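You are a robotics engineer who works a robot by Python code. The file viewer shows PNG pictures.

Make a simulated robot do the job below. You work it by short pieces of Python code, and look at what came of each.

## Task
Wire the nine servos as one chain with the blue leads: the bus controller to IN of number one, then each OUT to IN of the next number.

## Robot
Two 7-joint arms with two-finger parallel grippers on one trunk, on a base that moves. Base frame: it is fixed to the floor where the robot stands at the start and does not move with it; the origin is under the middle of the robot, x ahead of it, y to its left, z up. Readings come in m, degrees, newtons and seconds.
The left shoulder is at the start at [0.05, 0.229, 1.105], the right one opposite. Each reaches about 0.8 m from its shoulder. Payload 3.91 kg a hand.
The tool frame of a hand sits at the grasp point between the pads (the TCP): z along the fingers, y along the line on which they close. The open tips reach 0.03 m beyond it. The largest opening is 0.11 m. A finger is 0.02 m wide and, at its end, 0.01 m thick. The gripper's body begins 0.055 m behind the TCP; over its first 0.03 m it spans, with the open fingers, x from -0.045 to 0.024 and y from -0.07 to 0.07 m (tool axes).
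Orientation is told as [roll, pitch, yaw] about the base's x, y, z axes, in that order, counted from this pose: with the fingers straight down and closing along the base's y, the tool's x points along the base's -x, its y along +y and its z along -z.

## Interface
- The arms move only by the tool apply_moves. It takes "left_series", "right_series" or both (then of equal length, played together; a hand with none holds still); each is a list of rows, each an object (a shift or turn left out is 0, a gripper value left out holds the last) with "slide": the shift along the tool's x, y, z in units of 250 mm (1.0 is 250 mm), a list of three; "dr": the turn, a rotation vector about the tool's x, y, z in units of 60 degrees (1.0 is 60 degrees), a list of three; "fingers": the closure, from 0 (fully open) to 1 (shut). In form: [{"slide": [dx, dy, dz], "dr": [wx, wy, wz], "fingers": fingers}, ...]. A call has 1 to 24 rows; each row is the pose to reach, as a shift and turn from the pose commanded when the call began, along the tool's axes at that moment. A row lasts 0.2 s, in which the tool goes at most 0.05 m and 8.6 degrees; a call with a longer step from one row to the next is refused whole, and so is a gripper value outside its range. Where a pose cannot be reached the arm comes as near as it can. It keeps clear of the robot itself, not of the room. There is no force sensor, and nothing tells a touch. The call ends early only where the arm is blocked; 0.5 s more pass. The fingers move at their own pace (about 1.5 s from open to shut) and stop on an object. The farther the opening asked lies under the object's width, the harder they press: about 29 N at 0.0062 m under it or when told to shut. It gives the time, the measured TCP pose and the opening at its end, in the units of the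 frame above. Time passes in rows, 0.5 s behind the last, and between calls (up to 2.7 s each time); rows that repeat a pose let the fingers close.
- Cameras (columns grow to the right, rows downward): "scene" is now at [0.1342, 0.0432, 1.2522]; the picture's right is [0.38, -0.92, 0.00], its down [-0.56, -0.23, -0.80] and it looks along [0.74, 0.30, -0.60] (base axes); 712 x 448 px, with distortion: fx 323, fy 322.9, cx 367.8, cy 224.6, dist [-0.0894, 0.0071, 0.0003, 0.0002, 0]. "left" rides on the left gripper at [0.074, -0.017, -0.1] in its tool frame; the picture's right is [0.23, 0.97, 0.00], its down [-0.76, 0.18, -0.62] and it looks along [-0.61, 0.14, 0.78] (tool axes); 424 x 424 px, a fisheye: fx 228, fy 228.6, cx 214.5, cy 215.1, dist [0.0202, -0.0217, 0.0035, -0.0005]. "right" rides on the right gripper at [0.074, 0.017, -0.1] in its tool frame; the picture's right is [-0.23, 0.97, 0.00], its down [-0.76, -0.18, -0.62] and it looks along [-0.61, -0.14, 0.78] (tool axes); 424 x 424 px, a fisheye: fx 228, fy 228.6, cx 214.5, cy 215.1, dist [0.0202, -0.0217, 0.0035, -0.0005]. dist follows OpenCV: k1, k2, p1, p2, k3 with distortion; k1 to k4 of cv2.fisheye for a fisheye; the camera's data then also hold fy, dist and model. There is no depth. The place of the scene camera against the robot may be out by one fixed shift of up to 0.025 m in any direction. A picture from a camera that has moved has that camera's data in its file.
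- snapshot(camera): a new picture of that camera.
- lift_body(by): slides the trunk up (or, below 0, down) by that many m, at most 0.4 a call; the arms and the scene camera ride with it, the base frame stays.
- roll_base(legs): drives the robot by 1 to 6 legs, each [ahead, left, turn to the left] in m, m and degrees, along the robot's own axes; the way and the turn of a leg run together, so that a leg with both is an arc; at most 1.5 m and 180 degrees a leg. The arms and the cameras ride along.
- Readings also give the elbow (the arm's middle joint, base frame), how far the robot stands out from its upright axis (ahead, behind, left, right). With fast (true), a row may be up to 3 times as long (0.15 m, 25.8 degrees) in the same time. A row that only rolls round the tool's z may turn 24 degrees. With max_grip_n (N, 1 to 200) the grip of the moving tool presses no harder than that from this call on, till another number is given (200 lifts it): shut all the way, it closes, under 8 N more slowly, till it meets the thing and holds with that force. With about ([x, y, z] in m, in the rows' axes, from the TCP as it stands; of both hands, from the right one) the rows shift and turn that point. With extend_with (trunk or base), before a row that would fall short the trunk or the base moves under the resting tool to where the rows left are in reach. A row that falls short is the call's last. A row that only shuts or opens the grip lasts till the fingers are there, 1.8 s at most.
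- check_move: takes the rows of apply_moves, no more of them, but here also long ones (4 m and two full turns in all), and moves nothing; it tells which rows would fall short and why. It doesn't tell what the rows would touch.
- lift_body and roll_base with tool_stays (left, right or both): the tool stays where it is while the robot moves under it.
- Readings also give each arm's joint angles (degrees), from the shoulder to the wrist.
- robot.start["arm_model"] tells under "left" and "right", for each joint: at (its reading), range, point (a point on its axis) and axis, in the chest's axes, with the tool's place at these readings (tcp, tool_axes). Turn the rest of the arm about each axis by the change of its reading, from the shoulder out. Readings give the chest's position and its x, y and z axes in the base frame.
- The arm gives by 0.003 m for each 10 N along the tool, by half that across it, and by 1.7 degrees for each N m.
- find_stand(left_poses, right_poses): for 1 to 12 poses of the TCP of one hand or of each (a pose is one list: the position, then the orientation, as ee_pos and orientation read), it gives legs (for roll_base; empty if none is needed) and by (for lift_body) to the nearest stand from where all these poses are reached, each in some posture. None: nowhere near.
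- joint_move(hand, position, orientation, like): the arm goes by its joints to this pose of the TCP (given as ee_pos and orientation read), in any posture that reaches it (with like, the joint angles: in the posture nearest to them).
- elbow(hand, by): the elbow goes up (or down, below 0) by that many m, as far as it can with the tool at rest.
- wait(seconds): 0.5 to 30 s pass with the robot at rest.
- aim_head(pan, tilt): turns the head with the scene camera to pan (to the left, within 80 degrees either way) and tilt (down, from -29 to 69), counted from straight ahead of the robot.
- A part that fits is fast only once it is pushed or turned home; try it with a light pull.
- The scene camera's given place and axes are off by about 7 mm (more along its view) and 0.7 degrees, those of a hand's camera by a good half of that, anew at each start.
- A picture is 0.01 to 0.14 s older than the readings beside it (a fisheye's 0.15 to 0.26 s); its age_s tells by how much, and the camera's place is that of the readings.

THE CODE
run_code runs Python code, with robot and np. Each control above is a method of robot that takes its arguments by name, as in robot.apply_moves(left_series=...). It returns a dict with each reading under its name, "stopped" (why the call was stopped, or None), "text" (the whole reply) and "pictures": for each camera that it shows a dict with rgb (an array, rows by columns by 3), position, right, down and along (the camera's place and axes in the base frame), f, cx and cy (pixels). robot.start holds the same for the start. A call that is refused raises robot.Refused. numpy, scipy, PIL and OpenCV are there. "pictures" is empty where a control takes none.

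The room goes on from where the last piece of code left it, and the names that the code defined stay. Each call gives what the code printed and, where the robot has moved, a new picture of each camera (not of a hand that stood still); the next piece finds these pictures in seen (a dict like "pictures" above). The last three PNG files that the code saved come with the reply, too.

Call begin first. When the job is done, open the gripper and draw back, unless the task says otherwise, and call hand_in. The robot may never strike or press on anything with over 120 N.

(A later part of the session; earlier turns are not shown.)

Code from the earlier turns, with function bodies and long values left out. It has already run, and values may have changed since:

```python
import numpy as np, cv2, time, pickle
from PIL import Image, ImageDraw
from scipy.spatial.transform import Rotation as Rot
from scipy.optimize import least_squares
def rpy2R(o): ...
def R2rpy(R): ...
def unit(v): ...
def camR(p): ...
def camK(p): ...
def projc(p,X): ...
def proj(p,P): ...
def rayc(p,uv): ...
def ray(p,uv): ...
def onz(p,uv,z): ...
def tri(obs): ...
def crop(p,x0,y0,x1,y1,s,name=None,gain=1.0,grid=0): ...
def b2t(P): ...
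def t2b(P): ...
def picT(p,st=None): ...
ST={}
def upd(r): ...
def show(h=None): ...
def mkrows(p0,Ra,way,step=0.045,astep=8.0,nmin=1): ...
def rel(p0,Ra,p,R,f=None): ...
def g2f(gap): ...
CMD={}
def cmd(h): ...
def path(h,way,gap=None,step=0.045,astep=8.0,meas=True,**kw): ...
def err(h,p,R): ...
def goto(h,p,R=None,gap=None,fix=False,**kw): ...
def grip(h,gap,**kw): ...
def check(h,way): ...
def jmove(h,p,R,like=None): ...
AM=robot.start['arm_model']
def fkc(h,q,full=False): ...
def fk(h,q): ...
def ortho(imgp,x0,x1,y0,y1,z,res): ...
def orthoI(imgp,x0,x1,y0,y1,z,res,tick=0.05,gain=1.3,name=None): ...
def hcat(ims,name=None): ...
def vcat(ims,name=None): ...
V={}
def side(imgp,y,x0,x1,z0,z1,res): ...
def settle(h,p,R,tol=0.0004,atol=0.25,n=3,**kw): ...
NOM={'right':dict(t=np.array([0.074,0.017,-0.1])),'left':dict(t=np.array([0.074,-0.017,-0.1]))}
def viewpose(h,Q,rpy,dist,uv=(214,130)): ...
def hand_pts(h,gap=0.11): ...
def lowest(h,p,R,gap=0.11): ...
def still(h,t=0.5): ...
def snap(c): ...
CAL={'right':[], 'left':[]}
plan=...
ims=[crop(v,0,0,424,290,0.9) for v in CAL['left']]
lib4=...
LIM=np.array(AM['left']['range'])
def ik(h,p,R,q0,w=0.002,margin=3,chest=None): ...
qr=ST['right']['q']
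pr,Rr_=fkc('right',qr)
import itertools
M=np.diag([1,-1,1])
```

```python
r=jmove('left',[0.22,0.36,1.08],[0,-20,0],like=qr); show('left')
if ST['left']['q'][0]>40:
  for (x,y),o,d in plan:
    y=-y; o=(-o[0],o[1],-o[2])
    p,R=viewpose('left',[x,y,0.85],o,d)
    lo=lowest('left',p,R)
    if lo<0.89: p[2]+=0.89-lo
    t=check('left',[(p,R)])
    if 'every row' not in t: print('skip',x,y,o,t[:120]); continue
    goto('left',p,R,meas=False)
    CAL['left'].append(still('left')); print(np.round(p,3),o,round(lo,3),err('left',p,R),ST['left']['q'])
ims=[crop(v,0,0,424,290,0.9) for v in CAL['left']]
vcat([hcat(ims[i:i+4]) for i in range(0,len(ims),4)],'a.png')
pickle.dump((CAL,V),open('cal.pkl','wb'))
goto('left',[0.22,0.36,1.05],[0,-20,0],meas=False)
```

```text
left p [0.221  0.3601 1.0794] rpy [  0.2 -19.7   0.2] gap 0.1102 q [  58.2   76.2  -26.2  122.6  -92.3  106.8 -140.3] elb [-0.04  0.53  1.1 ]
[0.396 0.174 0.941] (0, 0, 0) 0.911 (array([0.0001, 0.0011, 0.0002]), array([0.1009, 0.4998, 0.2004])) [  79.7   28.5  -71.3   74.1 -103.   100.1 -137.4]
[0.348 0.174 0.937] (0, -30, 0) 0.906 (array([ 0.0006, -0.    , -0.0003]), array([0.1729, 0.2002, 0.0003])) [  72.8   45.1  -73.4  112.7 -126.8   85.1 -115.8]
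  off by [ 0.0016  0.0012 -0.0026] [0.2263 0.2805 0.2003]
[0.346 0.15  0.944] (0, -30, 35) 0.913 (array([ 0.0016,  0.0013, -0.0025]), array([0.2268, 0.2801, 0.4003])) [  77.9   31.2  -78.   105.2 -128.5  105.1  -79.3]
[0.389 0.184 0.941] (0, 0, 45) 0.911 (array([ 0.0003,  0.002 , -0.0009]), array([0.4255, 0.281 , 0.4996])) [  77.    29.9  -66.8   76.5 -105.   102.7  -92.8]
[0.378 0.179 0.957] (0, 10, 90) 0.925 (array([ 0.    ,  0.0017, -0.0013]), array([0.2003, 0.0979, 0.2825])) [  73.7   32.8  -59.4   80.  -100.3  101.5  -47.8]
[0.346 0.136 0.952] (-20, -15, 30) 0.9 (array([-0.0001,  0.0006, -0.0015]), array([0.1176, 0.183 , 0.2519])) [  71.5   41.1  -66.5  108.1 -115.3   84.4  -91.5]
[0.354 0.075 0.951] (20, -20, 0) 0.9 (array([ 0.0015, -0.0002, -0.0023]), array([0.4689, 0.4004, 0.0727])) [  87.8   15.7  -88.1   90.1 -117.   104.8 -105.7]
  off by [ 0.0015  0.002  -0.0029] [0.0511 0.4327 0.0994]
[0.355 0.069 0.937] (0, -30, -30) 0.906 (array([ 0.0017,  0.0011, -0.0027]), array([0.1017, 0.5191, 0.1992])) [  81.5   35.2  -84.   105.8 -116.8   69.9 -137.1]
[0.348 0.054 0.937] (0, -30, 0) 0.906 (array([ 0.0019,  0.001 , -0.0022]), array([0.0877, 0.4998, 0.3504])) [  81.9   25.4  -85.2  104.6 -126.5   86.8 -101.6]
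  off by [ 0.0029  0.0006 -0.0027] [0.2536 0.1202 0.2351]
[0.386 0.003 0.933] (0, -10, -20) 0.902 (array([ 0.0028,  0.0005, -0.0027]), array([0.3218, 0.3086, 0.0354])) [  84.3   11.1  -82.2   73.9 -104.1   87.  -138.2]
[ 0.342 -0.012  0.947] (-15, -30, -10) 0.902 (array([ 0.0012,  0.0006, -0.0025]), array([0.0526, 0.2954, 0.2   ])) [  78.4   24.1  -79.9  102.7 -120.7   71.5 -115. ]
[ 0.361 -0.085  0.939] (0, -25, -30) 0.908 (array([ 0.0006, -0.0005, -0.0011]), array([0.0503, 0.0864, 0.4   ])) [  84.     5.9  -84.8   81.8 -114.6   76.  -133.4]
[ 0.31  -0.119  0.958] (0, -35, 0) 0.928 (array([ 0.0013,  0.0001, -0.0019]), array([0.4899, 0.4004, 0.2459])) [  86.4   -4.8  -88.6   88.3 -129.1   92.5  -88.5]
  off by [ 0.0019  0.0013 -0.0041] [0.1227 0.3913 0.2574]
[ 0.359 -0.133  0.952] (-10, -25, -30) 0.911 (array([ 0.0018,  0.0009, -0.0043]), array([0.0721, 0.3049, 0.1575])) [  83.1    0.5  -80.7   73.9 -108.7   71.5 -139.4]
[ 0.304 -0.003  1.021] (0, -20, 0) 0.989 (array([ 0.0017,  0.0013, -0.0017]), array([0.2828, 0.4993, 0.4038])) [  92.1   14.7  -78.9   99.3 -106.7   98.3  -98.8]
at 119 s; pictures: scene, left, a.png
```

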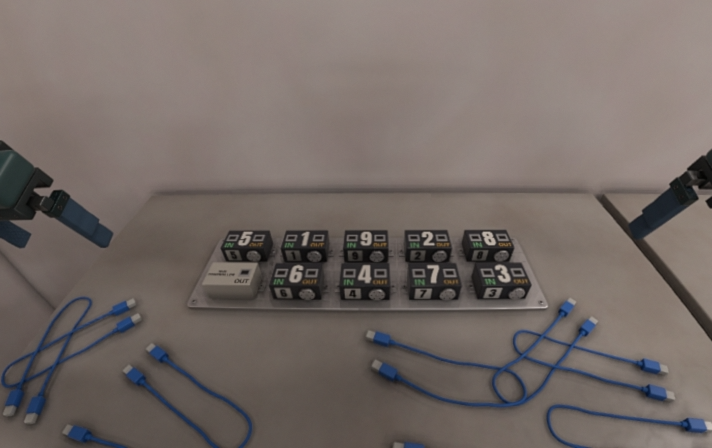

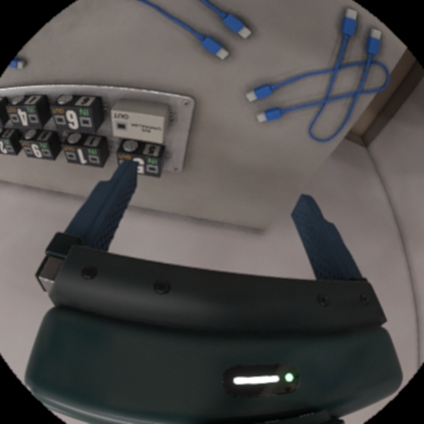

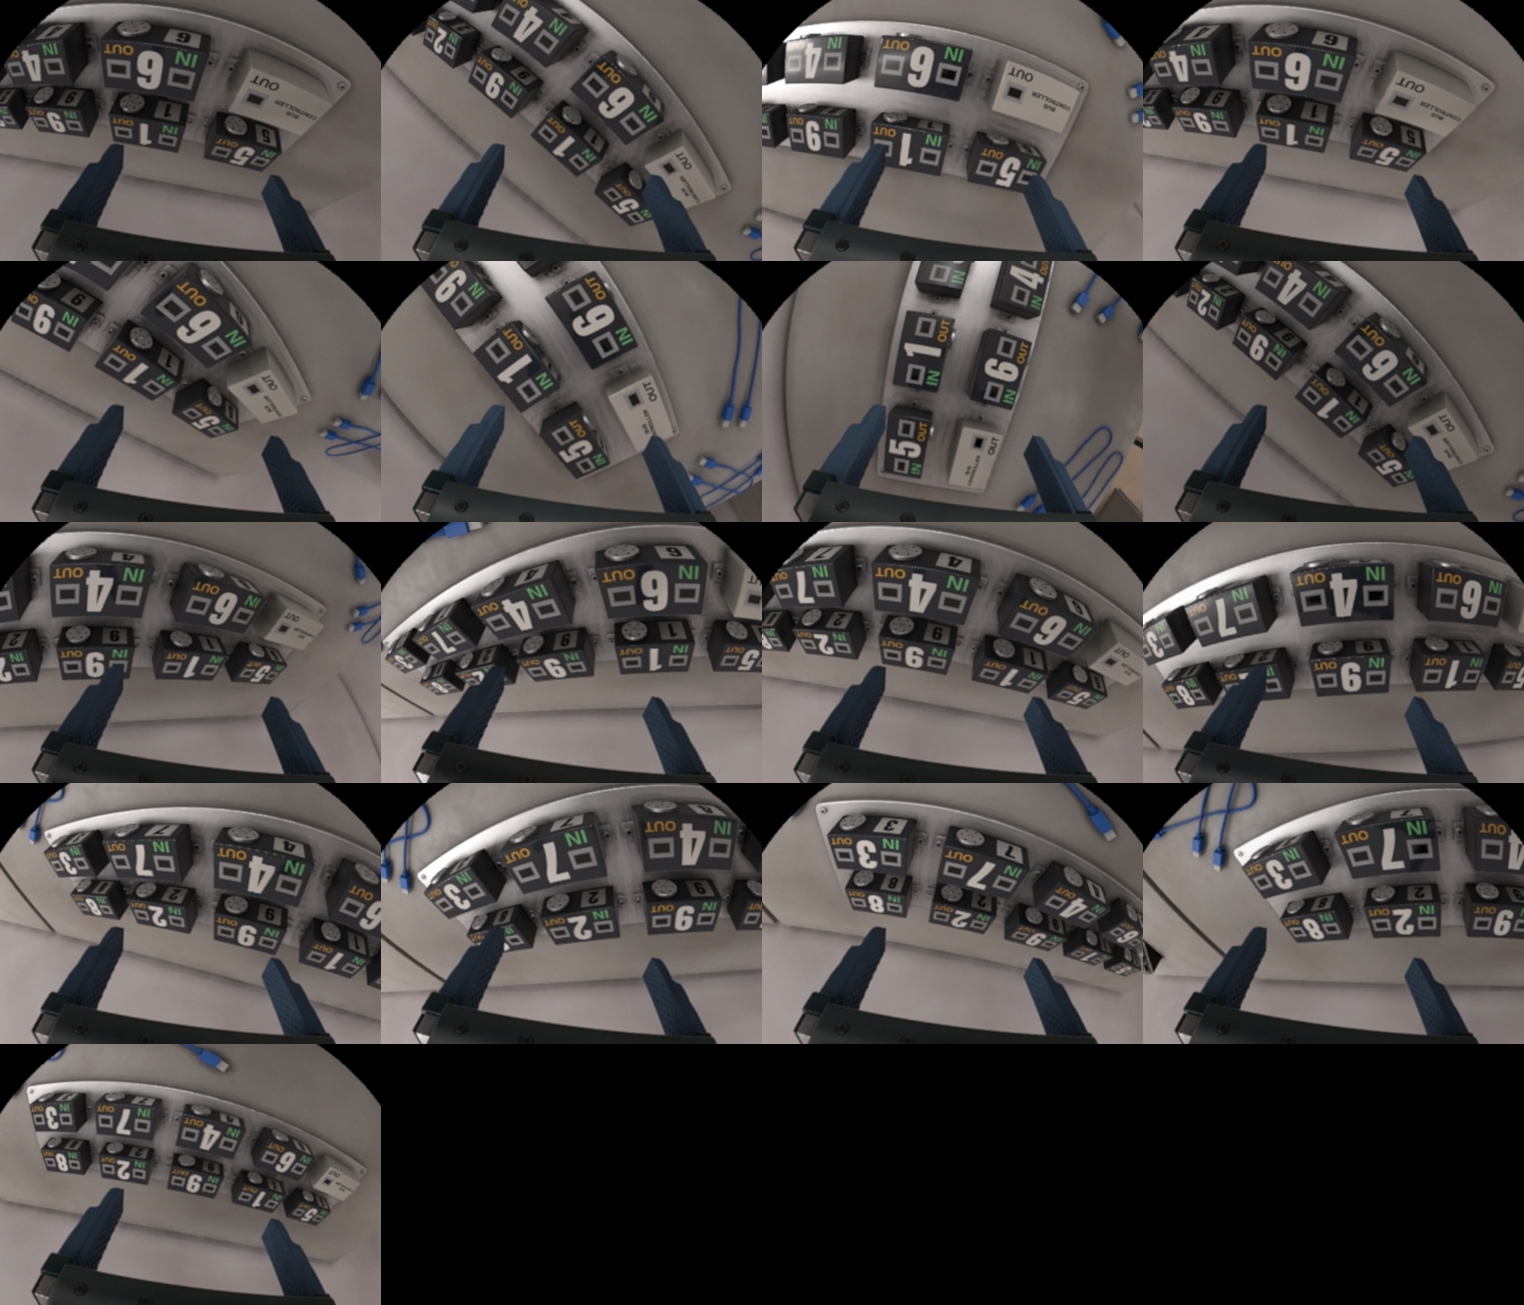

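```python
lib5 = r'''
def patch(pic,c,ex,ey,hx,hy,res,rgb=False):
    a=np.arange(-hx,hx+res/2,res); b=np.arange(-hy,hy+res/2,res)
    A,B=np.meshgrid(a,b,indexing='ij'); Pw=np.asarray(c)+A.reshape(-1,1)*ex+B.reshape(-1,1)*ey
    uv=proj(pic,Pw).astype(np.float32)
    src=pic['rgb'].astype(np.float32)
    if not rgb: src=src.mean(2)
    return cv2.remap(src,uv[:,0].reshape(A.shape),uv[:,1].reshape(A.shape),cv2.INTER_CUBIC)
def softbox(A,B,hx,hy,sx,sy):
    from scipy.special import erf
    return .25*(erf((hx-A)/sx/1.414)+erf((hx+A)/sx/1.414))*(erf((hy-B)/sy/1.414)+erf((hy+B)/sy/1.414))
def subpeak(m):
    i,j=np.unravel_index(np.argmax(m),m.shape)
    if i in(0,m.shape[0]-1) or j in(0,m.shape[1]-1): return i,j,-1
    di=.5*(m[i-1,j]-m[i+1,j])/(m[i-1,j]-2*m[i,j]+m[i+1,j]); dj=.5*(m[i,j-1]-m[i,j+1])/(m[i,j-1]-2*m[i,j]+m[i,j+1])
    return i+di,j+dj,m[i,j]
def findsock(pic,name,c,search=0.008,res=0.00025):
    ex=np.array([np.cos(PYAW),np.sin(PYAW),0]); ey=np.array([-np.sin(PYAW),np.cos(PYAW),0])
    uv=proj(pic,c); 
    if not(14<uv[0]<pic['rgb'].shape[1]-14 and 14<uv[1]<pic['rgb'].shape[0]-14): return None
    if pic['model']=='fisheye' and (np.hypot(uv[0]-214,uv[1]-215)>228 or uv[1]>262): return None
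    J=np.array([proj(pic,c+ex*1e-3)-uv,proj(pic,c+ey*1e-3)-uv]).T; Ji=np.linalg.inv(J)
    bl=1.1 if pic.get('cam')=='left' else 0.7
    sx,sy=np.linalg.norm(Ji,axis=1)*1e-3*bl
    if max(sx,sy)>0.0032: return None
    hx,hy=0.011,0.0115
    a=np.arange(-hx,hx+res/2,res); b=np.arange(-hy,hy+res/2,res); A,B=np.meshgrid(a,b,indexing='ij')
    bg=1.25 if name=='0o' else 0.25
    T=bg+(1-bg)*softbox(A,B,FR[0],FR[1],sx,sy)-0.9*softbox(A,B,FR[2],FR[3],sx,sy)
    im=patch(pic,c,ex,ey,hx+search,hy+search,res)
    m=cv2.matchTemplate(im,T.astype(np.float32),cv2.TM_CCOEFF_NORMED)
    i,j,s=subpeak(m)
    P=c+ex*(i*res-search)+ey*(j*res-search)
    return proj(pic,P),s,P
def withpose(pic,pos,Rc):
    q=dict(pic); q['position']=np.array(pos); q['right'],q['down'],q['along']=Rc.T; return q
'''
open('lib5.py','w').write(lib5); exec(lib5)
PYAW=np.radians(-1.4); FR=[0.009,0.01025,0.0047,0.0065]
rows=[['0','6','4','7','3'],['5','1','9','2','8']]
SK={}
for i,row in enumerate(rows):
    for j,n in enumerate(row):
        for io,dy in (('i',0.0262),('o',-0.0262)):
            if n+io=='0i': continue
            l=np.array([0.088*i,(2-j)*0.115+dy,0]); SK[n+io]=np.array([0.336,0.005,0.849])+Rot.from_euler('z',PYAW).apply(l)
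views=CAL['right']+CAL['left']+[V['r6'],V['r8']]
obs=[]
for vi,v in enumerate(views):
    l=[]
    for n,c in SK.items():
        o=findsock(v,n,c)
        if o and o[1]>0.8: obs.append((vi,n,o[0],o[1])); l.append(o[2]-c)
    print(vi,v['cam'],len(l),np.mean(l,0)*1000,np.std(l,0)*1000)
```

```text
0 right 10 [1.4558 3.0266 0.    ] [0.2241 1.6425 0.    ]
1 right 11 [-0.3058  2.6108  0.    ] [0.3866 1.1283 0.    ]
2 right 9 [1.2382 1.5222 0.    ] [0.3429 1.3204 0.    ]
3 right 6 [0.7704 0.5302 0.    ] [0.2454 0.6632 0.    ]
4 right 9 [-0.0893  0.9587  0.    ] [0.0653 0.6152 0.    ]
5 right 12 [0.4154 1.777  0.    ] [0.4573 1.7388 0.    ]
6 right 11 [0.8782 3.0424 0.    ] [0.3113 1.088  0.    ]
7 right 13 [-1.012   2.2493  0.    ] [0.2441 1.7508 0.    ]
8 right 15 [-1.9716  2.2595  0.    ] [0.5656 0.9229 0.    ]
9 right 13 [-0.5373  1.5703  0.    ] [0.1589 1.5656 0.    ]
10 right 14 [-0.4605  1.8097  0.    ] [0.37   1.2004 0.    ]
11 right 11 [-1.0981  2.5473  0.    ] [0.3248 1.119  0.    ]
12 right 16 [-1.8533  2.8976  0.    ] [0.6728 0.7922 0.    ]
13 right 10 [-1.3213  1.1685  0.    ] [0.2899 0.697  0.    ]
14 right 19 [-1.0914  2.4334  0.    ] [0.2857 1.1935 0.    ]
15 left 3 [5.081  4.4306 0.    ] [1.4879 0.8064 0.    ]
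16 left 1 [2.7789 7.1933 0.    ] [0. 0. 0.]
17 left 5 [3.6618 6.8281 0.    ] [1.1308 0.5652 0.    ]
18 left 6 [4.4372 5.3472 0.    ] [1.4915 1.7489 0.    ]
19 left 1 [0.389  7.5572 0.    ] [0. 0. 0.]
numpy/_core/fromnumeric.py:3860: RuntimeWarning: Mean of empty slice.
  return _methods._mean(a, axis=axis, dtype=dtype,
numpy/_core/_methods.py:144: RuntimeWarning: invalid value encountered in scalar divide
  ret = ret.dtype.type(ret / rcount)
numpy/_core/_methods.py:222: RuntimeWarning: Degrees of freedom <= 0 for slice
  ret = _var(a, axis=axis, dtype=dtype, out=out, ddof=ddof,
numpy/_core/_methods.py:180: RuntimeWarning: invalid value encountered in divide
  arrmean = um.true_divide(arrmean, div, out=arrmean,
numpy/_core/_methods.py:214: RuntimeWarning: invalid value encountered in scalar divide
  ret = ret.dtype.type(ret / rcount)
20 left 0 nan nan
21 left 2 [-4.7979  7.6788  0.    ] [0.6958 0.0564 0.    ]
22 left 0 nan nan
23 left 8 [3.2767 6.2655 0.    ] [1.7285 1.6621 0.    ]
24 left 12 [3.0054 4.7063 0.    ] [2.2746 2.5896 0.    ]
25 left 11 [3.8702 5.9874 0.    ] [2.2943 1.765  0.    ]
26 left 12 [3.3481 5.3648 0.    ] [1.9569 1.4767 0.    ]
27 left 14 [3.2312 4.2519 0.    ] [2.4428 1.9915 0.    ]
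28 left 12 [4.0497 2.9134 0.    ] [1.819  2.1484 0.    ]
29 left 14 [3.0286 5.604  0.    ] [2.0897 1.1947 0.    ]
30 left 10 [4.3935 3.3523 0.    ] [1.254  1.0893 0.    ]
31 left 19 [3.3505 5.2419 0.    ] [2.3463 1.6399 0.    ]
32 right 11 [2.9145 3.0479 0.    ] [0.4404 2.1499 0.    ]
33 right 9 [0.0903 2.2462 0.    ] [0.1493 1.2019 0.    ]
at 119 s; pictures: none, as the robot has not moved
```

```python
names=list(SK)
from scipy.sparse import lil_matrix
def camfromtool(h,tp,tR,E):
    return tp+tR@E[h]['t'], tR@E[h]['R']
def BA(obs,views,SK,E,poses,src='tp',sp=0.0008,sa=0.1):
    nv=len(views)
    def tool(v):
        if src=='tp': return v['tp'],v['tR']
        if src=='fk': return v.get('fk',(v['tp'],v['tR']))
        if src=='cam':
            R=camR(v)@NOM[v['cam']]['R'].T; return v['position']-R@NOM[v['cam']]['t'],R
    tl=[tool(v) for v in views]
    byv=[[(names.index(n),uv) for (i,n,uv,s) in obs if i==vi] for vi in range(nv)]
    def unpack(x):
        E2={h:dict(t=E[h]['t']+x[6*k:6*k+3],R=E[h]['R']@cv2.Rodrigues(x[6*k+3:6*k+6])[0]) for k,h in enumerate(('right','left'))}
        S=np.array([SK[n] for n in names])+x[12:12+57].reshape(-1,3)
        d=x[69:].reshape(-1,6); return E2,S,d
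    def f(x):
        E2,S,d=unpack(x); r=[]
        for vi,v in enumerate(views):
            tp=tl[vi][0]+d[vi,:3]; tR=cv2.Rodrigues(d[vi,3:])[0]@tl[vi][1]
            c,Rc=camfromtool(v['cam'],tp,tR,E2)
            if byv[vi]:
                idx=[a for a,b in byv[vi]]; uv=np.array([b for a,b in byv[vi]])
                e=((projc(v,(S[idx]-c)@Rc)-uv)/0.12).ravel(); r.append(np.sign(e)*np.sqrt(2*4*(np.sqrt(1+e*e/4)-1)))
        r.append((d[:,:3]/sp).ravel()); r.append((d[:,3:]/np.radians(sa)).ravel())
        return np.concatenate(r)
    sol=least_squares(f,np.zeros(69+6*nv),x_scale=1e-3,method='lm')
    E2,S,d=unpack(sol.x); n=2*len(obs)
    cov=np.linalg.inv(sol.jac.T@sol.jac)
    print(src,'px rms',0.12*np.sqrt(np.mean(sol.fun[:n]**2)),'pose mm',d[:,:3].std(0)*1e3,'deg',np.degrees(d[:,3:].std(0)),'sig',np.sqrt(np.diag(cov))[:3]*1e3,np.sqrt(np.diag(cov))[12:15]*1e3)
    for h in E2: print('  ',h,(E2[h]['t']-NOM[h]['t'])*1e3,np.degrees(Rot.from_matrix(NOM[h]['R'].T@E2[h]['R']).as_rotvec()))
    ps=[camfromtool(v['cam'],tl[vi][0]+d[vi,:3],cv2.Rodrigues(d[vi,3:])[0]@tl[vi][1],E2) for vi,v in enumerate(views)]
    return E2,dict(zip(names,S)),ps,d
E={h:dict(t=NOM[h]['t'].copy(),R=NOM[h]['R'].copy()) for h in NOM}
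t=time.time()
E,SK,ps,d=BA(obs,views,SK,E,None); print(time.time()-t)
obs=[]
for vi,v in enumerate(views):
    q=withpose(v,*ps[vi])
    for n,c in SK.items():
        o=findsock(q,n,c,search=0.003)
        if o and o[1]>0.9: obs.append((vi,n,o[0],o[1]))
print(len(obs))
res={}
for src in ('tp','fk','cam'): res[src]=BA(obs,views,SK,E,None,src)
for n in names: print(n,res['tp'][1][n],res['fk'][1][n],res['cam'][1][n])
```

```text
tp px rms 0.036740768833873276 pose mm [0.5356 0.5104 0.607 ] deg [0.0652 0.0578 0.0619] sig [0.3883 0.3473 0.6128] [0.431  0.4927 0.6272]
   right [0.3507 0.7914 2.9641] [-0.1626  0.0981 -0.2151]
   left [ 1.2355 -6.2099  1.1675] [0.3237 0.4073 0.6187]
21.57289958000183
389
tp px rms 0.03768331652232844 pose mm [0.5521 0.526  0.649 ] deg [0.0687 0.0596 0.0671] sig [0.3599 0.3324 0.5919] [0.3717 0.4288 0.5596]
   right [0.6055 0.8577 3.0445] [-0.1828  0.1008 -0.2325]
   left [ 1.5414 -6.3168  1.16  ] [0.3088 0.4255 0.6109]
fk px rms 0.03726124800393137 pose mm [0.5738 0.6091 0.7754] deg [0.0568 0.058  0.0649] sig [0.3596 0.3324 0.5921] [0.3714 0.4286 0.5594]
   right [0.8025 1.7788 2.2814] [-0.245   0.0834 -0.2514]
   left [ 1.427  -5.395   1.2203] [0.3339 0.3574 0.5568]
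cam px rms 0.03705329542384626 pose mm [0.581  0.6131 0.6037] deg [0.0507 0.0549 0.0656] sig [0.3595 0.3323 0.5923] [0.3713 0.4287 0.5597]
   right [1.4935 0.8109 3.7239] [-0.2143  0.1268 -0.2611]
   left [ 2.1574 -6.19    1.8861] [0.3361 0.4235 0.6894]
0o [0.3399 0.2143 0.8465] [0.3399 0.2146 0.8471] [0.3392 0.2134 0.8468]
6i [0.3388 0.1502 0.8463] [0.3387 0.1506 0.8469] [0.3381 0.1495 0.8466]
6o [0.3378 0.0982 0.8463] [0.3378 0.0988 0.8469] [0.3371 0.0977 0.8466]
4i [0.3367 0.0342 0.8462] [0.3367 0.0349 0.8468] [0.336  0.0339 0.8465]
4o [ 0.3358 -0.0178  0.8461] [ 0.3358 -0.0171  0.8467] [ 0.3351 -0.018   0.8464]
7i [ 0.3347 -0.0818  0.8461] [ 0.3346 -0.081   0.8468] [ 0.3339 -0.0819  0.8464]
7o [ 0.3337 -0.1338  0.8461] [ 0.3336 -0.1329  0.8468] [ 0.3329 -0.1337  0.8464]
3i [ 0.3324 -0.1977  0.8462] [ 0.3324 -0.1968  0.8469] [ 0.3317 -0.1975  0.8464]
3o [ 0.3315 -0.2496  0.8462] [ 0.3314 -0.2487  0.847 ] [ 0.3307 -0.2492  0.8464]
5i [0.4291 0.2646 0.8461] [0.4289 0.2648 0.8467] [0.4282 0.2636 0.8464]
5o [0.4281 0.2126 0.8461] [0.4279 0.2129 0.8467] [0.4272 0.2117 0.8464]
1i [0.4269 0.1485 0.8461] [0.4267 0.1489 0.8468] [0.4259 0.1477 0.8464]
1o [0.4259 0.0965 0.8462] [0.4256 0.097  0.8469] [0.4249 0.0959 0.8465]
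9i [0.4247 0.0325 0.8462] [0.4245 0.0331 0.8469] [0.4237 0.0321 0.8464]
9o [ 0.4237 -0.0195  0.8461] [ 0.4235 -0.0188  0.8469] [ 0.4228 -0.0198  0.8464]
2i [ 0.4226 -0.0835  0.846 ] [ 0.4224 -0.0828  0.8468] [ 0.4216 -0.0836  0.8463]
2o [ 0.4216 -0.1355  0.8461] [ 0.4214 -0.1347  0.8469] [ 0.4206 -0.1355  0.8463]
8i [ 0.4203 -0.1995  0.8461] [ 0.4201 -0.1986  0.8469] [ 0.4193 -0.1993  0.8463]
8o [ 0.4193 -0.2514  0.8462] [ 0.4191 -0.2504  0.847 ] [ 0.4183 -0.251   0.8464]
at 119 s; pictures: none, as the robot has not moved
```

```python
E,SKf,ps,d=res['tp']
for h in E: E[h]['t']=(res['tp'][0][h]['t']*2+res['fk'][0][h]['t'])/3
def grid(x):
    o={}
    for i,row in enumerate(rows):
        for j,n in enumerate(row):
            for io,dy in (('i',0.026),('o',-0.026)):
                if n+io!='0i': o[n+io]=x[:3]+Rot.from_euler('z',x[3]).apply([0.088*i,(2-j)*0.116+dy,0])
    return o
s=least_squares(lambda x:np.concatenate([grid(x)[n]-(2*SKf[n]+res['fk'][1][n])/3 for n in names]),[0.336,0.008,0.846,-0.02])
print(s.x,np.degrees(s.x[3]),np.abs(s.fun).max()); SK=grid(s.x); PYAW=s.x[3]; ZS=s.x[2]; PL0=s.x[:3].copy()
lib6=r'''
def calpic(p):
    """camera pose from the mean of the three readings and the calibrated mount"""
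    h=p['cam']; Rc=camR(p)@NOM[h]['R'].T; pc=p['position']-Rc@NOM[h]['t']
    fkp=p.get('fk',(p['tp'],p['tR']))
    tR=Rot.from_matrix([p['tR'],Rc,fkp[1]]).mean().as_matrix(); tp=(p['tp']+pc+fkp[0])/3
    q=withpose(p,tp+tR@E[h]['t'],tR@E[h]['R']); q['Tp']=tp; q['TR']=tR; q['loc']=0
    return q
def look(h,t=0.5): return calpic(still(h,t))
'''
open('lib6.py','w').write(lib6); exec(lib6)
# noise of mean pose against the BA pose
dd=np.array([calpic(v)['position']-ps[i][0] for i,v in enumerate(views)]); print(dd.mean(0)*1e3,dd.std(0)*1e3)
PV=[]
for Q,o,dist,uv in [((0.215,-0.015),(0,0,0),0.16,(214,70)),((0.215,-0.015),(0,25,-60),0.15,(214,100)),((0.215,-0.015),(0,55,-100),0.15,(214,150)),((0.215,-0.015),(0,-25,-70),0.16,(214,100)),((0.215,-0.015),(0,-35,0),0.16,(214,100))]:
    p,R=viewpose('right',[Q[0],Q[1],0.81],o,dist,uv)
    pts=hand_pts('right')@R.T+p
    need=np.where(pts[:,0]>0.28,0.87,0.84)-pts[:,2]
    if need.max()>0: p[2]+=need.max()
    t=check('right',[(p+[0,0,0.08],R),(p,R)]); print(o,p,t[:150])
    if 'every row' not in t: continue
    pc,Rc=cmd('right')
    path('right',[(np.r_[pc[:2],max(pc[2],0.97)],Rc),(np.r_[p[:2],0.97],R),(p,R)],meas=False)
    PV.append(look('right')); show('right')
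hcat([crop(v,100,0,330,230,2.5,gain=1.2) for v in PV[:3]],'a.png')
hcat([crop(v,100,0,330,230,2.5,gain=1.2) for v in PV[3:]],'b.png')
```

```text
[ 0.3362  0.0084  0.8464 -0.0187] -1.069056201887994 0.00028613405792232705
[-0.0662  0.1373  0.3741] [0.4409 0.4007 0.5088]
(0, 0, 0) [ 0.2825 -0.03    0.9   ] every row is in reach
right p [ 0.2832 -0.0337  0.9012] rpy [ 0.1 -0.3  0. ] gap 0.1101 q [  80.1   20.   -84.9   94.6  -99.4   92.2 -105.8] elb [ 0.18 -0.32  1.08]
(0, 25, -60) [ 0.238  -0.0764  0.9014] every row is in reach
right p [ 0.2378 -0.0787  0.9033] rpy [  0.4  24.9 -59.9] gap 0.1101 q [ 69.4  38.5 -74.2 104.9 -84.3  82.4 -56.7] elb [ 0.13 -0.4   1.05]
(0, 55, -100) [ 0.204  -0.0562  0.8654] every row is in reach
right p [ 0.2069 -0.0602  0.865 ] rpy [  0.8  55.1 -99.3] gap 0.1101 q [ 47.   55.3 -72.1 122.1 -96.4  34.9 -29.1] elb [ 0.03 -0.47  1.  ]
(0, -25, -70) [ 0.2117 -0.036   0.893 ] every row is in reach
right p [ 0.2122 -0.0383  0.8941] rpy [  0.5 -25.2 -70.3] gap 0.1101 q [  98.6    6.8 -109.1  105.   -92.3   94.9  -12.8] elb [ 0.19 -0.25  1.16]
(0, -35, 0) [ 0.2208 -0.0253  0.8844] every row is in reach
right p [ 0.2211 -0.0264  0.8856] rpy [ -0.2 -35.3  -0. ] gap 0.1101 q [ 101.3   13.2 -117.8  125.7 -128.9   79.7  -57.7] elb [ 0.19 -0.28  1.18]
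at 136 s; pictures: scene, right, a.png, b.png
```

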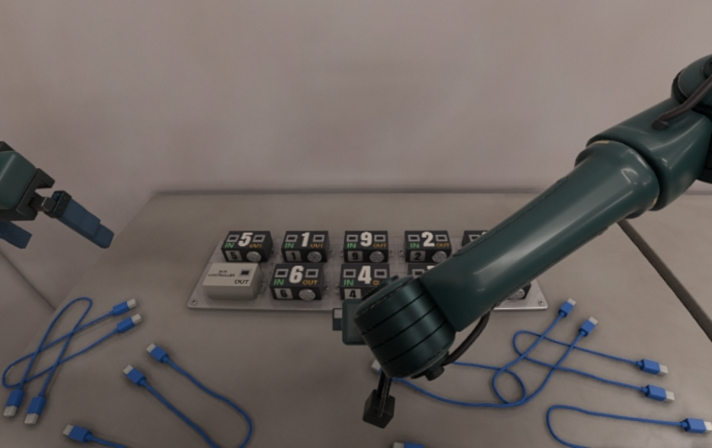

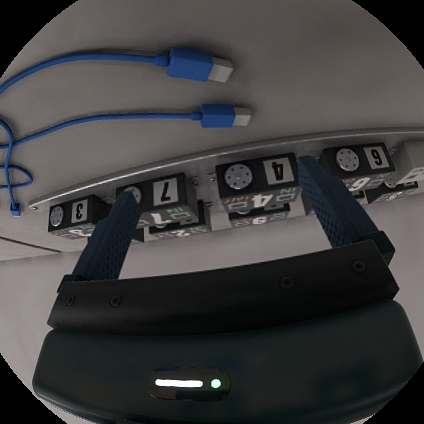

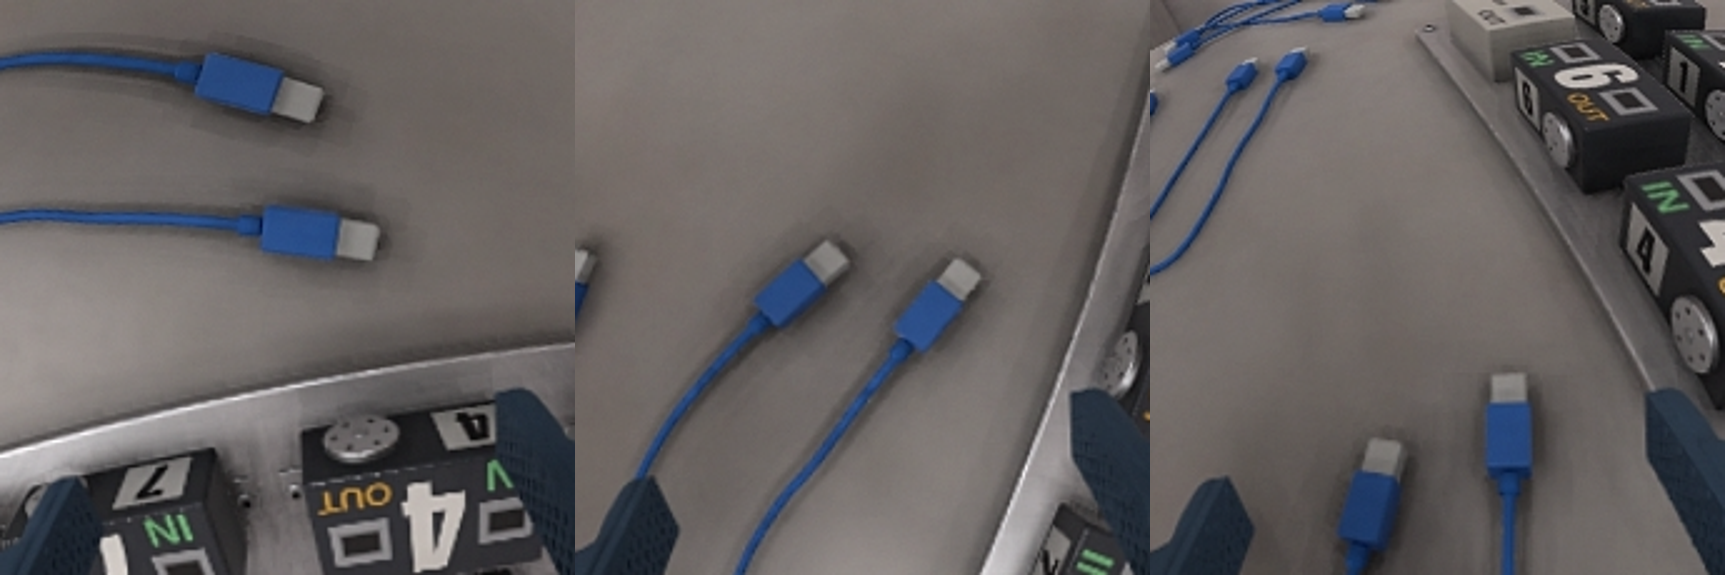

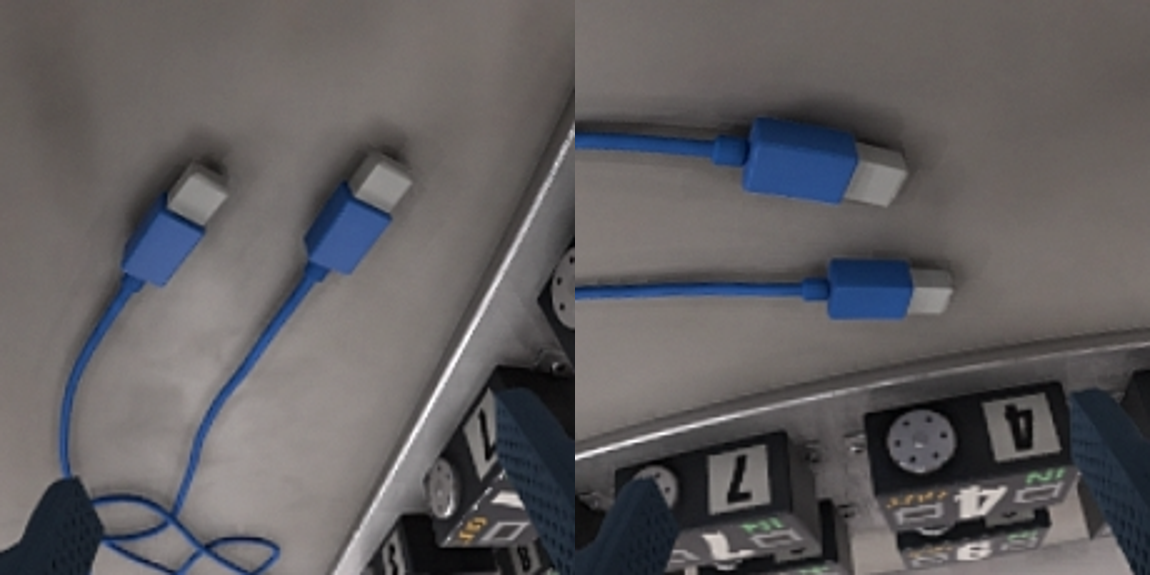

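```python
path('right',[(cmd('right')[0]+[0,0,0.09],cmd('right')[1])],meas=False)
v=PV
def px(i,X,Y): return (100+(X-575*(i%3))/2.5-.5,Y/2.5-.5)
print(tri([(v[0],px(0,263,208)),(v[1],px(1,912,352)),(v[2],px(2,1531,469)),(v[3],px(3,347,274)),(v[4],px(4,831,319))][1:]))
print(tri([(v[0],px(0,299,234)),(v[1],px(1,927,314)),(v[2],px(2,1509,438)),(v[3],px(3,348,230)),(v[4],px(4,870,290))]))
print(tri([(v[0],px(0,240,84)),(v[1],px(1,790,294)),(v[2],px(2,1369,508)),(v[3],px(3,164,240)),(v[4],px(4,800,162))]))
hcat([crop(v[4],320-45-70,20,320-5-70+20+0,140,7,gain=1.5),crop(v[3],135,50,275,125,7,gain=1.5)],'a.png')
crop(v[4],150,35,250,100,12,'b.png',gain=1.6)
```

```text
(array([ 0.2371, -0.0311,  0.8127]), [array([ 3.3, -0.1]), array([-2. , -0.7]), array([-1.3,  1. ]), array([-1.9, -0.7])])
(array([ 0.2359, -0.017 ,  0.8078]), [array([ 0.6, -1.3]), array([0.8, 1. ]), array([-0.1,  0. ]), array([-0.5, -0.4]), array([-0.2,  0.9])])
(array([ 0.1836, -0.024 ,  0.8076]), [array([ 0.1, -0.2]), array([ 0.6, -0.2]), array([0. , 0.3]), array([-0.5,  0.1]), array([-0.3,  0.3])])
at 137 s; pictures: scene, right, a.png, b.png
```

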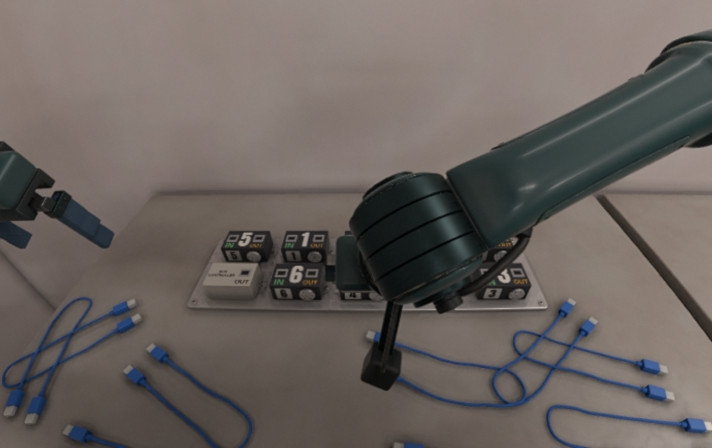

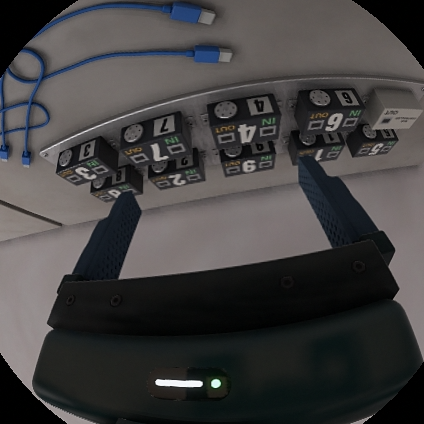

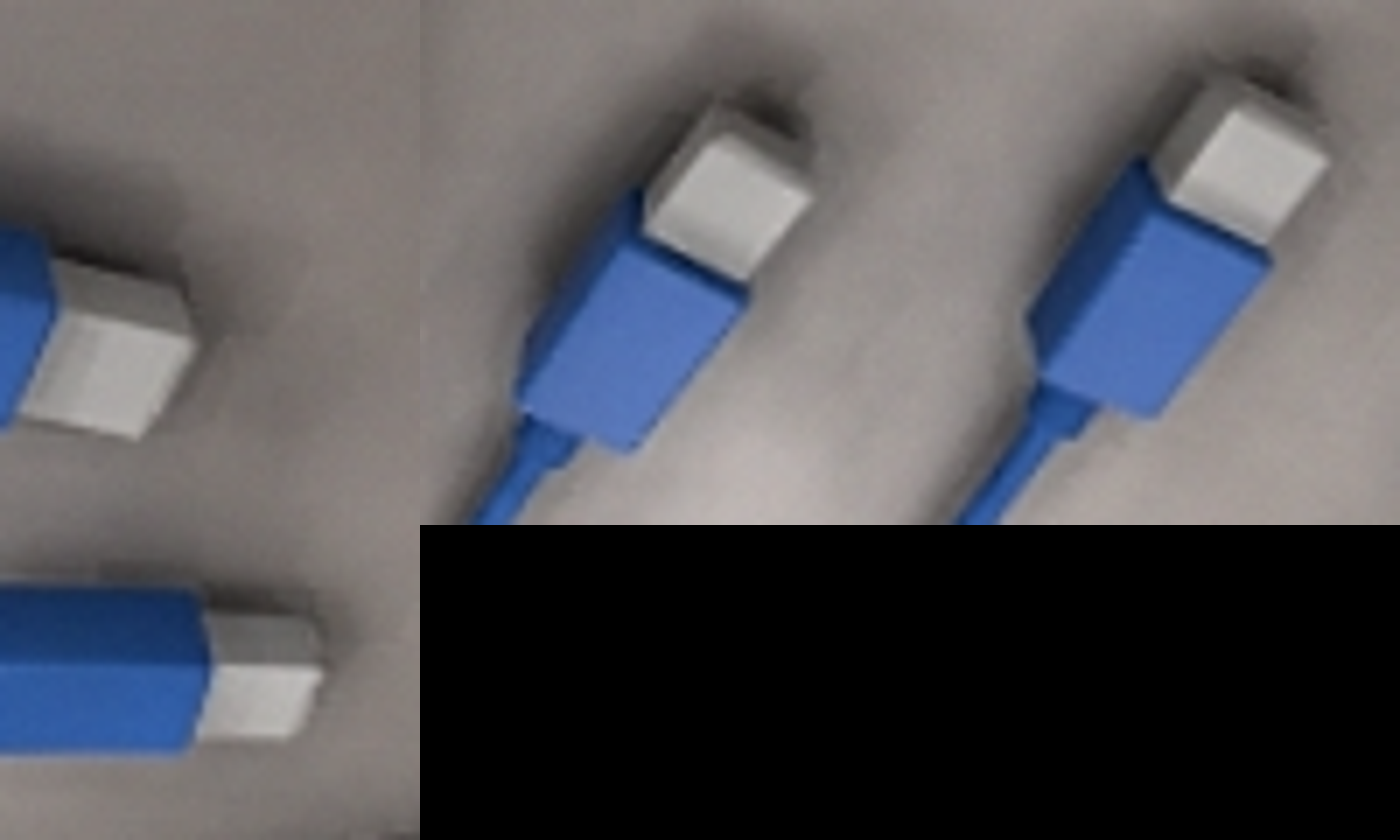

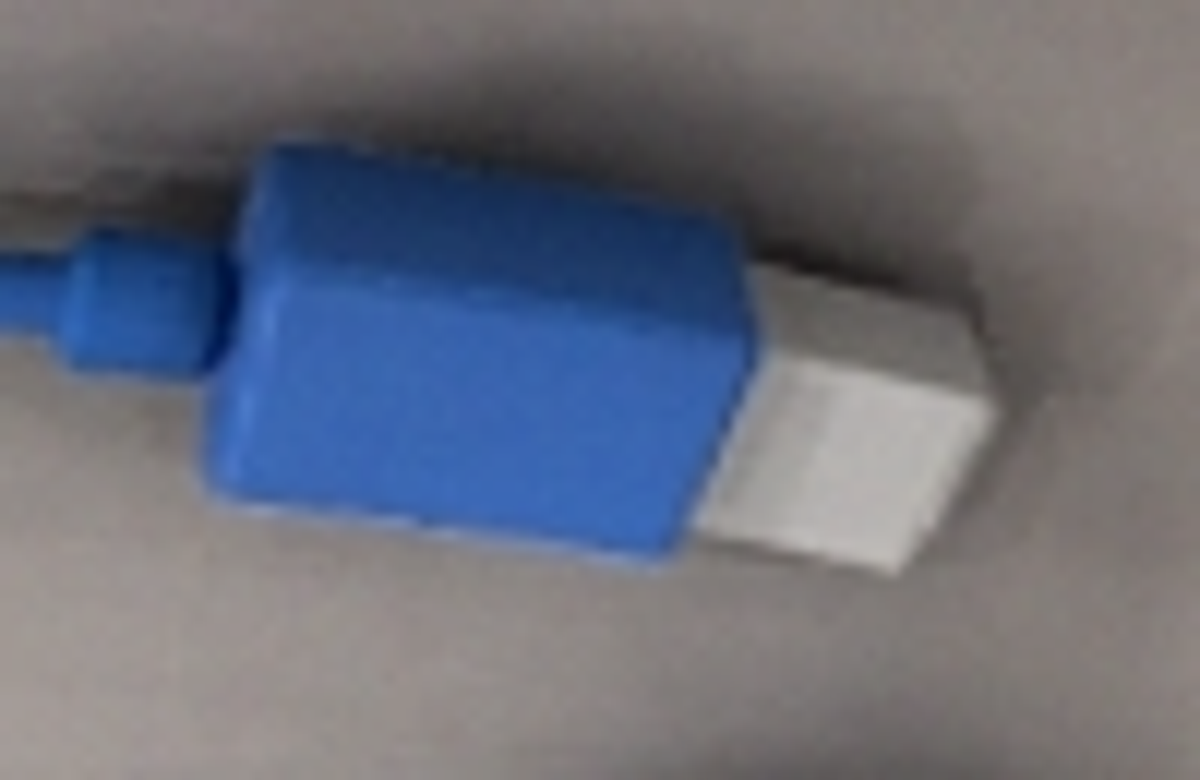

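```python
lib7=r'''
from scipy.ndimage import map_coordinates, gaussian_filter1d
DIM=dict(L=0.022,W=0.015,H=0.012,l=0.0125,w=0.012,h=0.008,ch=0.002)
def plug_boxes(D):
    return [(np.array([-D['L'],-D['W']/2,-D['H']/2]),np.array([0,D['W']/2,D['H']/2])),
            (np.array([0,-D['w']/2,-D['h']/2]),np.array([D['l']-D['ch'],D['w']/2,D['h']/2])),
            (np.array([-D['L']-0.007,-0.003,-0.003]),np.array([-D['L'],0.003,0.003])),
            (np.array([0,-D['w']/2+.0008,-D['h']/2+.0008]),np.array([D['l'],D['w']/2-.0008,D['h']/2-.0008]))]
def hitbox(o,P,lo,hi,eps=1e-4):
    d=P-o; d=np.where(np.abs(d)<1e-12,1e-12,d)
    t1=(lo+eps-o)/d;t2=(hi-eps-o)/d
    tn=np.minimum(t1,t2).max(1);tf=np.maximum(t1,t2).min(1)
    return (tn<tf)&(tn<1-1e-4)&(tf>0)
def edge_samples(D,n=7):
    """unit-box coordinates, so that sizes can vary"""
    out=[]
    for b in (0,1,3):
        for ax in range(3):
            if b==3 and ax==0: continue
            o=[k for k in range(3) if k!=ax]
            for s0 in (0,1):
                for s1 in (0,1):
                    u=np.zeros(3);u[o[0]]=s0;u[o[1]]=s1
                    if b==1 and ax!=0: continue
                    if b==3 and u[0]==0: continue
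                    m=n+4 if (b==0 and ax==0) else n
                    for t in np.linspace(.14,.86,m):
                        u2=u.copy();u2[ax]=t; out.append((b,ax,*u2))
    return np.array(out)
ES=edge_samples(DIM)
def es_pts(D,es):
    B=plug_boxes(D); lo=np.array([b[0] for b in B])[es[:,0].astype(int)]; hi=np.array([b[1] for b in B])[es[:,0].astype(int)]
    return lo+(hi-lo)*es[:,2:5]
def finger_boxes(gap,m=0.0012):
    g=gap/2
    return [(np.array([-0.0105-m,g+0.0002,-0.06]),np.array([0.0105+m,g+0.012+m,0.03+m])),(np.array([-0.0105-m,-g-0.012-m,-0.06]),np.array([0.0105+m,-g-0.0002,0.03+m])),
            (np.array([-0.045,-0.07,-0.12]),np.array([0.024,0.07,-0.053]))]
def chans(pic):
    if 'ch' not in pic:
        a=pic['rgb'].astype(np.float32); pic['ch']=(a[...,2]-a[...,0],a.mean(2),a[...,0])
    return pic['ch']
def measure(pic,p,R,D,rad,occ=(),zmin=None):
    X=es_pts(D,ES); Wd=X@R.T+p; oc=R.T@(pic['position']-p)
    vis=np.ones(len(X),bool); B=plug_boxes(D)
    for lo,hi in B: vis&=~hitbox(oc,X,lo,hi)
    for (op,oR,bx) in occ:
        for lo,hi in bx: vis&=~hitbox(oR.T@(pic['position']-op),(Wd-op)@oR,lo,hi,0)
    if zmin is not None: vis&=Wd[:,2]>zmin
    ax=ES[:,1].astype(int); T=np.eye(3)[ax]
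    uv=proj(pic,Wd); tg=proj(pic,Wd+T@R.T*1e-3)-uv; ln=np.linalg.norm(tg,axis=1); tg/=ln[:,None]; nr=np.c_[-tg[:,1],tg[:,0]]
    vis&=ln>0.25*ln.max()
    # inward direction and the kind of edge
    b=ES[:,0].astype(int); cen=np.array([(x[0]+x[1])/2 for x in B])[b]
    cen[np.arange(len(X)),ax]=X[np.arange(len(X)),ax]
    inw=proj(pic,cen@R.T+p)-uv; nr*=np.where((inw*nr).sum(1)>0,-1,1)[:,None]
    sg=np.sign(ES[:,2:5]-.5)*(1-T); facing=(sg*(oc-X)>0)&(sg!=0); sil=facing.sum(1)==1
    vis&=facing.sum(1)>=1
    H,W=pic['rgb'].shape[:2]; vis&=(uv[:,0]>4)&(uv[:,0]<W-5)&(uv[:,1]>4)&(uv[:,1]<H-5)
    if pic['model']=='fisheye': vis&=np.hypot(uv[:,0]-214,uv[:,1]-215)<240
    # a tip edge that is a crease needs both faces to be wide enough
    cosf=np.where(sg!=0,sg*(oc-X)/np.linalg.norm(oc-X,axis=1)[:,None],1)
    vis&=np.where(b==0,sil,np.abs(cosf).min(1)>0.0)
    idx=np.where(vis)[0]
    s=np.arange(-rad-2,rad+2.01,.25); out=[]
    ch=chans(pic)
    for i in idx:
        pts=uv[i]+s[:,None,None]*nr[i]+np.array([-.7,0,.7])[None,:,None]*tg[i]
        c=ch[0] if b[i]==0 else ch[1]
        pr=map_coordinates(c,[pts[...,1],pts[...,0]],order=1).mean(1)
        g=gaussian_filter1d(pr,2.0,order=1)*4
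        g=-g if b[i]==0 else np.abs(g)
        gg=(g*np.exp(-.5*(s/(rad*1.2))**2))[8:-8]; k=np.argmax(gg)+8
        while 1<k<len(g)-2 and max(g[k-1],g[k+1])>g[k]: k+=1 if g[k+1]>g[k-1] else -1
        if abs(s[k])>rad or g[k]<(5 if b[i]==0 else 6): continue
        dk=.5*(g[k-1]-g[k+1])/(g[k-1]-2*g[k]+g[k+1]-1e-9)
        out.append((i,*(uv[i]+nr[i]*(s[k]+dk*.25)),*nr[i],min(1,g[k]/15)))
    return np.array(out).reshape(-1,6),len(idx)
def eres(pic,p,R,D,m):
    X=es_pts(D,ES[m[:,0].astype(int)]); return ((proj(pic,X@R.T+p)-m[:,1:3])*m[:,3:5]).sum(1)*m[:,5]
def rob(e,c): return np.sign(e)*c*np.sqrt(np.log1p((e/c)**2))
def drawplug(pic,p,R,D=None,s=8,half=32,gain=1.4,m=None,extra=()):
    D=D or DIM; c=proj(pic,p-R[:,0]*0.004); H,W=pic['rgb'].shape[:2]
    x0=int(np.clip(c[0]-half,0,W-2*half));y0=int(np.clip(c[1]-half,0,H-2*half))
    I=crop(pic,x0,y0,x0+2*half,y0+2*half,s,gain=gain); d=ImageDraw.Draw(I)
    X=es_pts(D,ES); oc=R.T@(pic['position']-p); vis=np.ones(len(X),bool)
    for lo,hi in plug_boxes(D): vis&=~hitbox(oc,X,lo,hi)
    for u,v in (proj(pic,X[vis]@R.T+p)-[x0,y0]+.5)*s: d.ellipse([u-1.2,v-1.2,u+1.2,v+1.2],fill='red')
    if m is not None:
        for u,v in (m[:,1:3]-[x0,y0]+.5)*s: d.ellipse([u-1,v-1,u+1,v+1],fill='lime')
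    for Pl in extra:
        d.line([tuple(x) for x in (proj(pic,np.array(Pl))-[x0,y0]+.5)*s],fill='yellow')
    return I
def Rz(deg): return Rot.from_euler('z',deg,degrees=True).as_matrix()
'''
open('lib7.py','w').write(lib7); exec(lib7)
keys=['L','W','H','l','w','h']
def unp(x):
    D=dict(DIM); D.update(dict(zip(keys,x[:6]))); z=x[6]
    pl=[(np.array([x[7+3*k],x[8+3*k],z]),Rz(x[9+3*k]*1000)) for k in range(2)]
    vs=[withpose(v,v['position']+x[13+3*i:16+3*i],camR(v)) for i,v in enumerate(PV)]
    return D,pl,vs
for v in PV: chans(v)
x=np.r_[[DIM[k] for k in keys],0.806,0.239,-0.007,0.073,0.190,-0.015,0.055,np.zeros(15)]
for rad in (5,4,3,2,1.5,1.2):
    D,pl,vs=unp(x); ms=[[measure(v,*q,D,rad)[0] for q in pl] for v in vs]
    def f(x):
        D,pl,vs=unp(x)
        return np.concatenate([rob(eres(v,*q,D,ms[i][k]),rad/4)/.3 for i,v in enumerate(vs) for k,q in enumerate(pl)]+[x[13:]/0.0005*3])
    s=least_squares(f,x,x_scale=1e-3); x=s.x; print(rad,x[:13]*1000,np.std(s.fun)*.3)
print(x[13:].reshape(-1,3)*1e3)
D,pl,vs=unp(x)
vcat([hcat([drawplug(v,*pl[k],D,s=5,m=ms[i][k],half=34) for i,v in enumerate(vs)]) for k in range(2)],'a.png')
```

```text
5 [ 22.9139  14.2212  11.5614  13.1081  11.7702   7.5663 807.2108 239.6577  -6.7609  70.4302 189.4603 -14.5724  58.7489] 0.5034089919966231
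4 [ 22.9725  14.1414  11.6814  13.1496  11.7301   7.6512 807.0537 239.7394  -6.7415  70.088  189.4527 -14.5015  59.0809] 0.43388648773888533
3 [ 23.0064  14.1415  11.7539  13.224   11.7502   7.7446 806.9195 239.7869  -6.7161  70.0682 189.4984 -14.4619  58.969 ] 0.3513931435646713
2 [ 23.0797  14.1556  11.8152  13.3064  11.7669   7.802  806.7447 239.8686  -6.6381  70.0668 189.5576 -14.3982  58.864 ] 0.22807312916824057
1.5 [ 23.0995  14.1686  11.8006  13.3271  11.7603   7.7785 806.7122 239.8938  -6.6061  70.0618 189.5736 -14.3853  58.8495] 0.19283631994961095
1.2 [ 23.1063  14.1737  11.7901  13.3402  11.7562   7.7649 806.6982 239.9033  -6.5933  70.0732 189.58   -14.3801  58.85  ] 0.17038920969026053
[[-0.2435 -0.0935 -0.1472]
 [ 0.3087 -0.0589 -0.0231]
 [-0.0307  0.1676  0.1241]
 [-0.0417  0.1121 -0.004 ]
 [ 0.0073 -0.1275  0.0503]]
at 137 s; pictures: a.png
```

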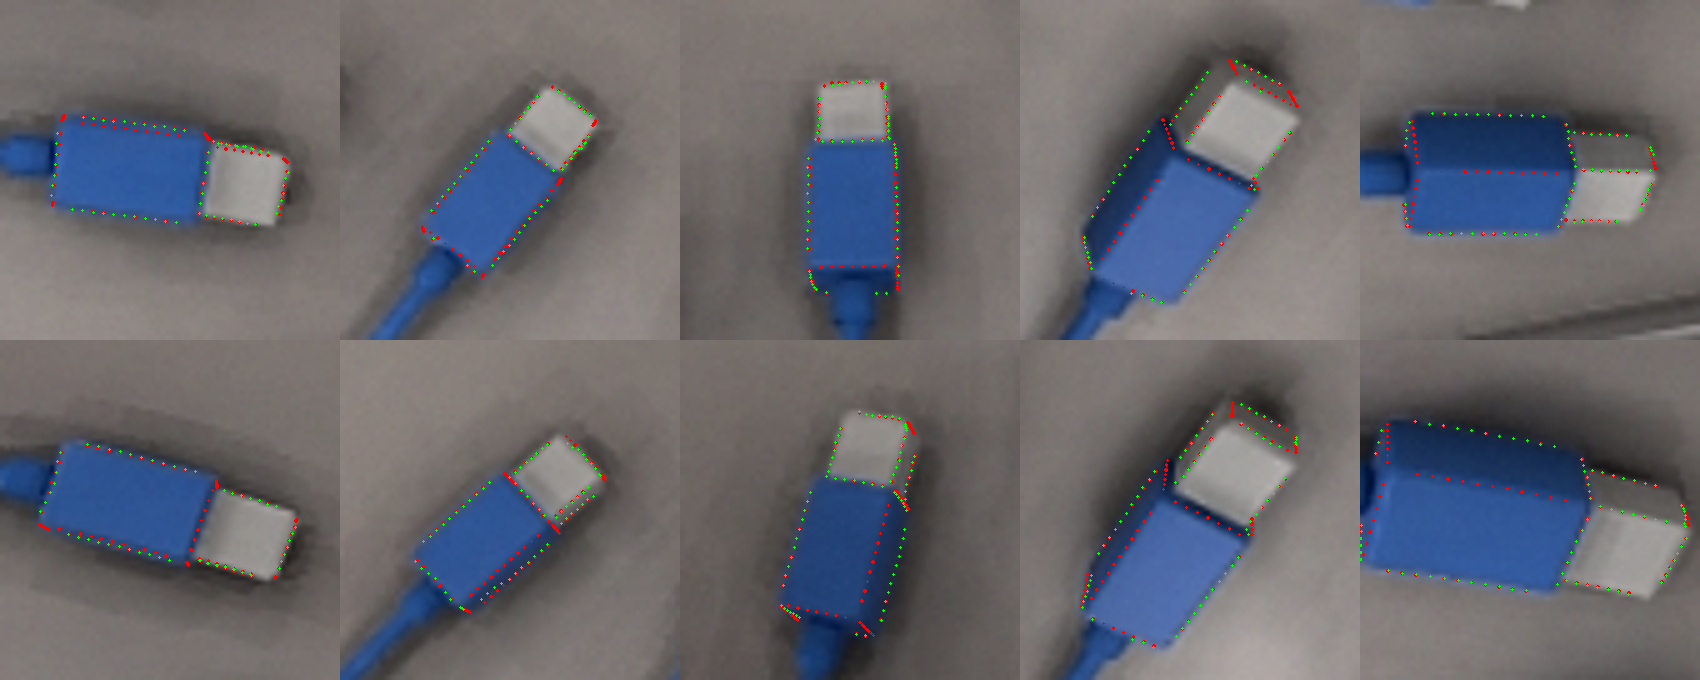

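```python
DIM.update(dict(zip(keys,x[:6]))); ZP=0.8064; ZT=0.8004
goto('right',[0.24,-0.30,1.03],[0,0,0],meas=False); show('right')
FV={}
for h in ('right','left'):
    for g in (0.07,0.03,0.015):
        grip(h,g); FV[h,g]=look(h); print(h,g,ST[h]['gap'])
def toolpic(p):
    h=p['cam']; return withpose(p,E[h]['t'],E[h]['R'])
def fingerview(p,sgn,res=0.0001):
    q=toolpic(p); g=p['gap']/2*sgn
    a=patch(q,[0,g,0.01],np.array([0,0,-1.]),np.array([1.,0,0]),0.03,0.018,res,True)
    I=Image.fromarray(np.clip(a*2,0,255).astype(np.uint8)); d=ImageDraw.Draw(I)
    d.line([(80,600),(80,100),(280,100),(280,600)],fill='red'); return I
hcat([fingerview(FV['right',0.07],-1),fingerview(FV['right',0.07],1),fingerview(FV['right',0.03],-1),fingerview(FV['right',0.015],-1)],'a.png')
hcat([fingerview(FV['left',0.07],1),fingerview(FV['left',0.07],-1),fingerview(FV['left',0.03],1),fingerview(FV['left',0.015],1)],'b.png')
hcat([crop(FV[h,0.015],140,120,290,300,4,gain=1.5) for h in ('right','left')],'c.png')
```

```text
off by [0.003  0.0045 0.0009] [-0.1997  0.3002  0.0995]
right p [ 0.237  -0.3045  1.0291] rpy [ 0.2 -0.3 -0.1] gap 0.1101 q [ 118.9   66.2 -106.9  113.   -75.8   94.1 -134.1] elb [ 0.02 -0.5   1.19]
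right 0.07 0.0698
right 0.03 0.0299
right 0.015 0.0148
left 0.07 0.0699
left 0.03 0.03
left 0.015 0.0149
at 147 s; pictures: scene, right, left, a.png, b.png, c.png
```

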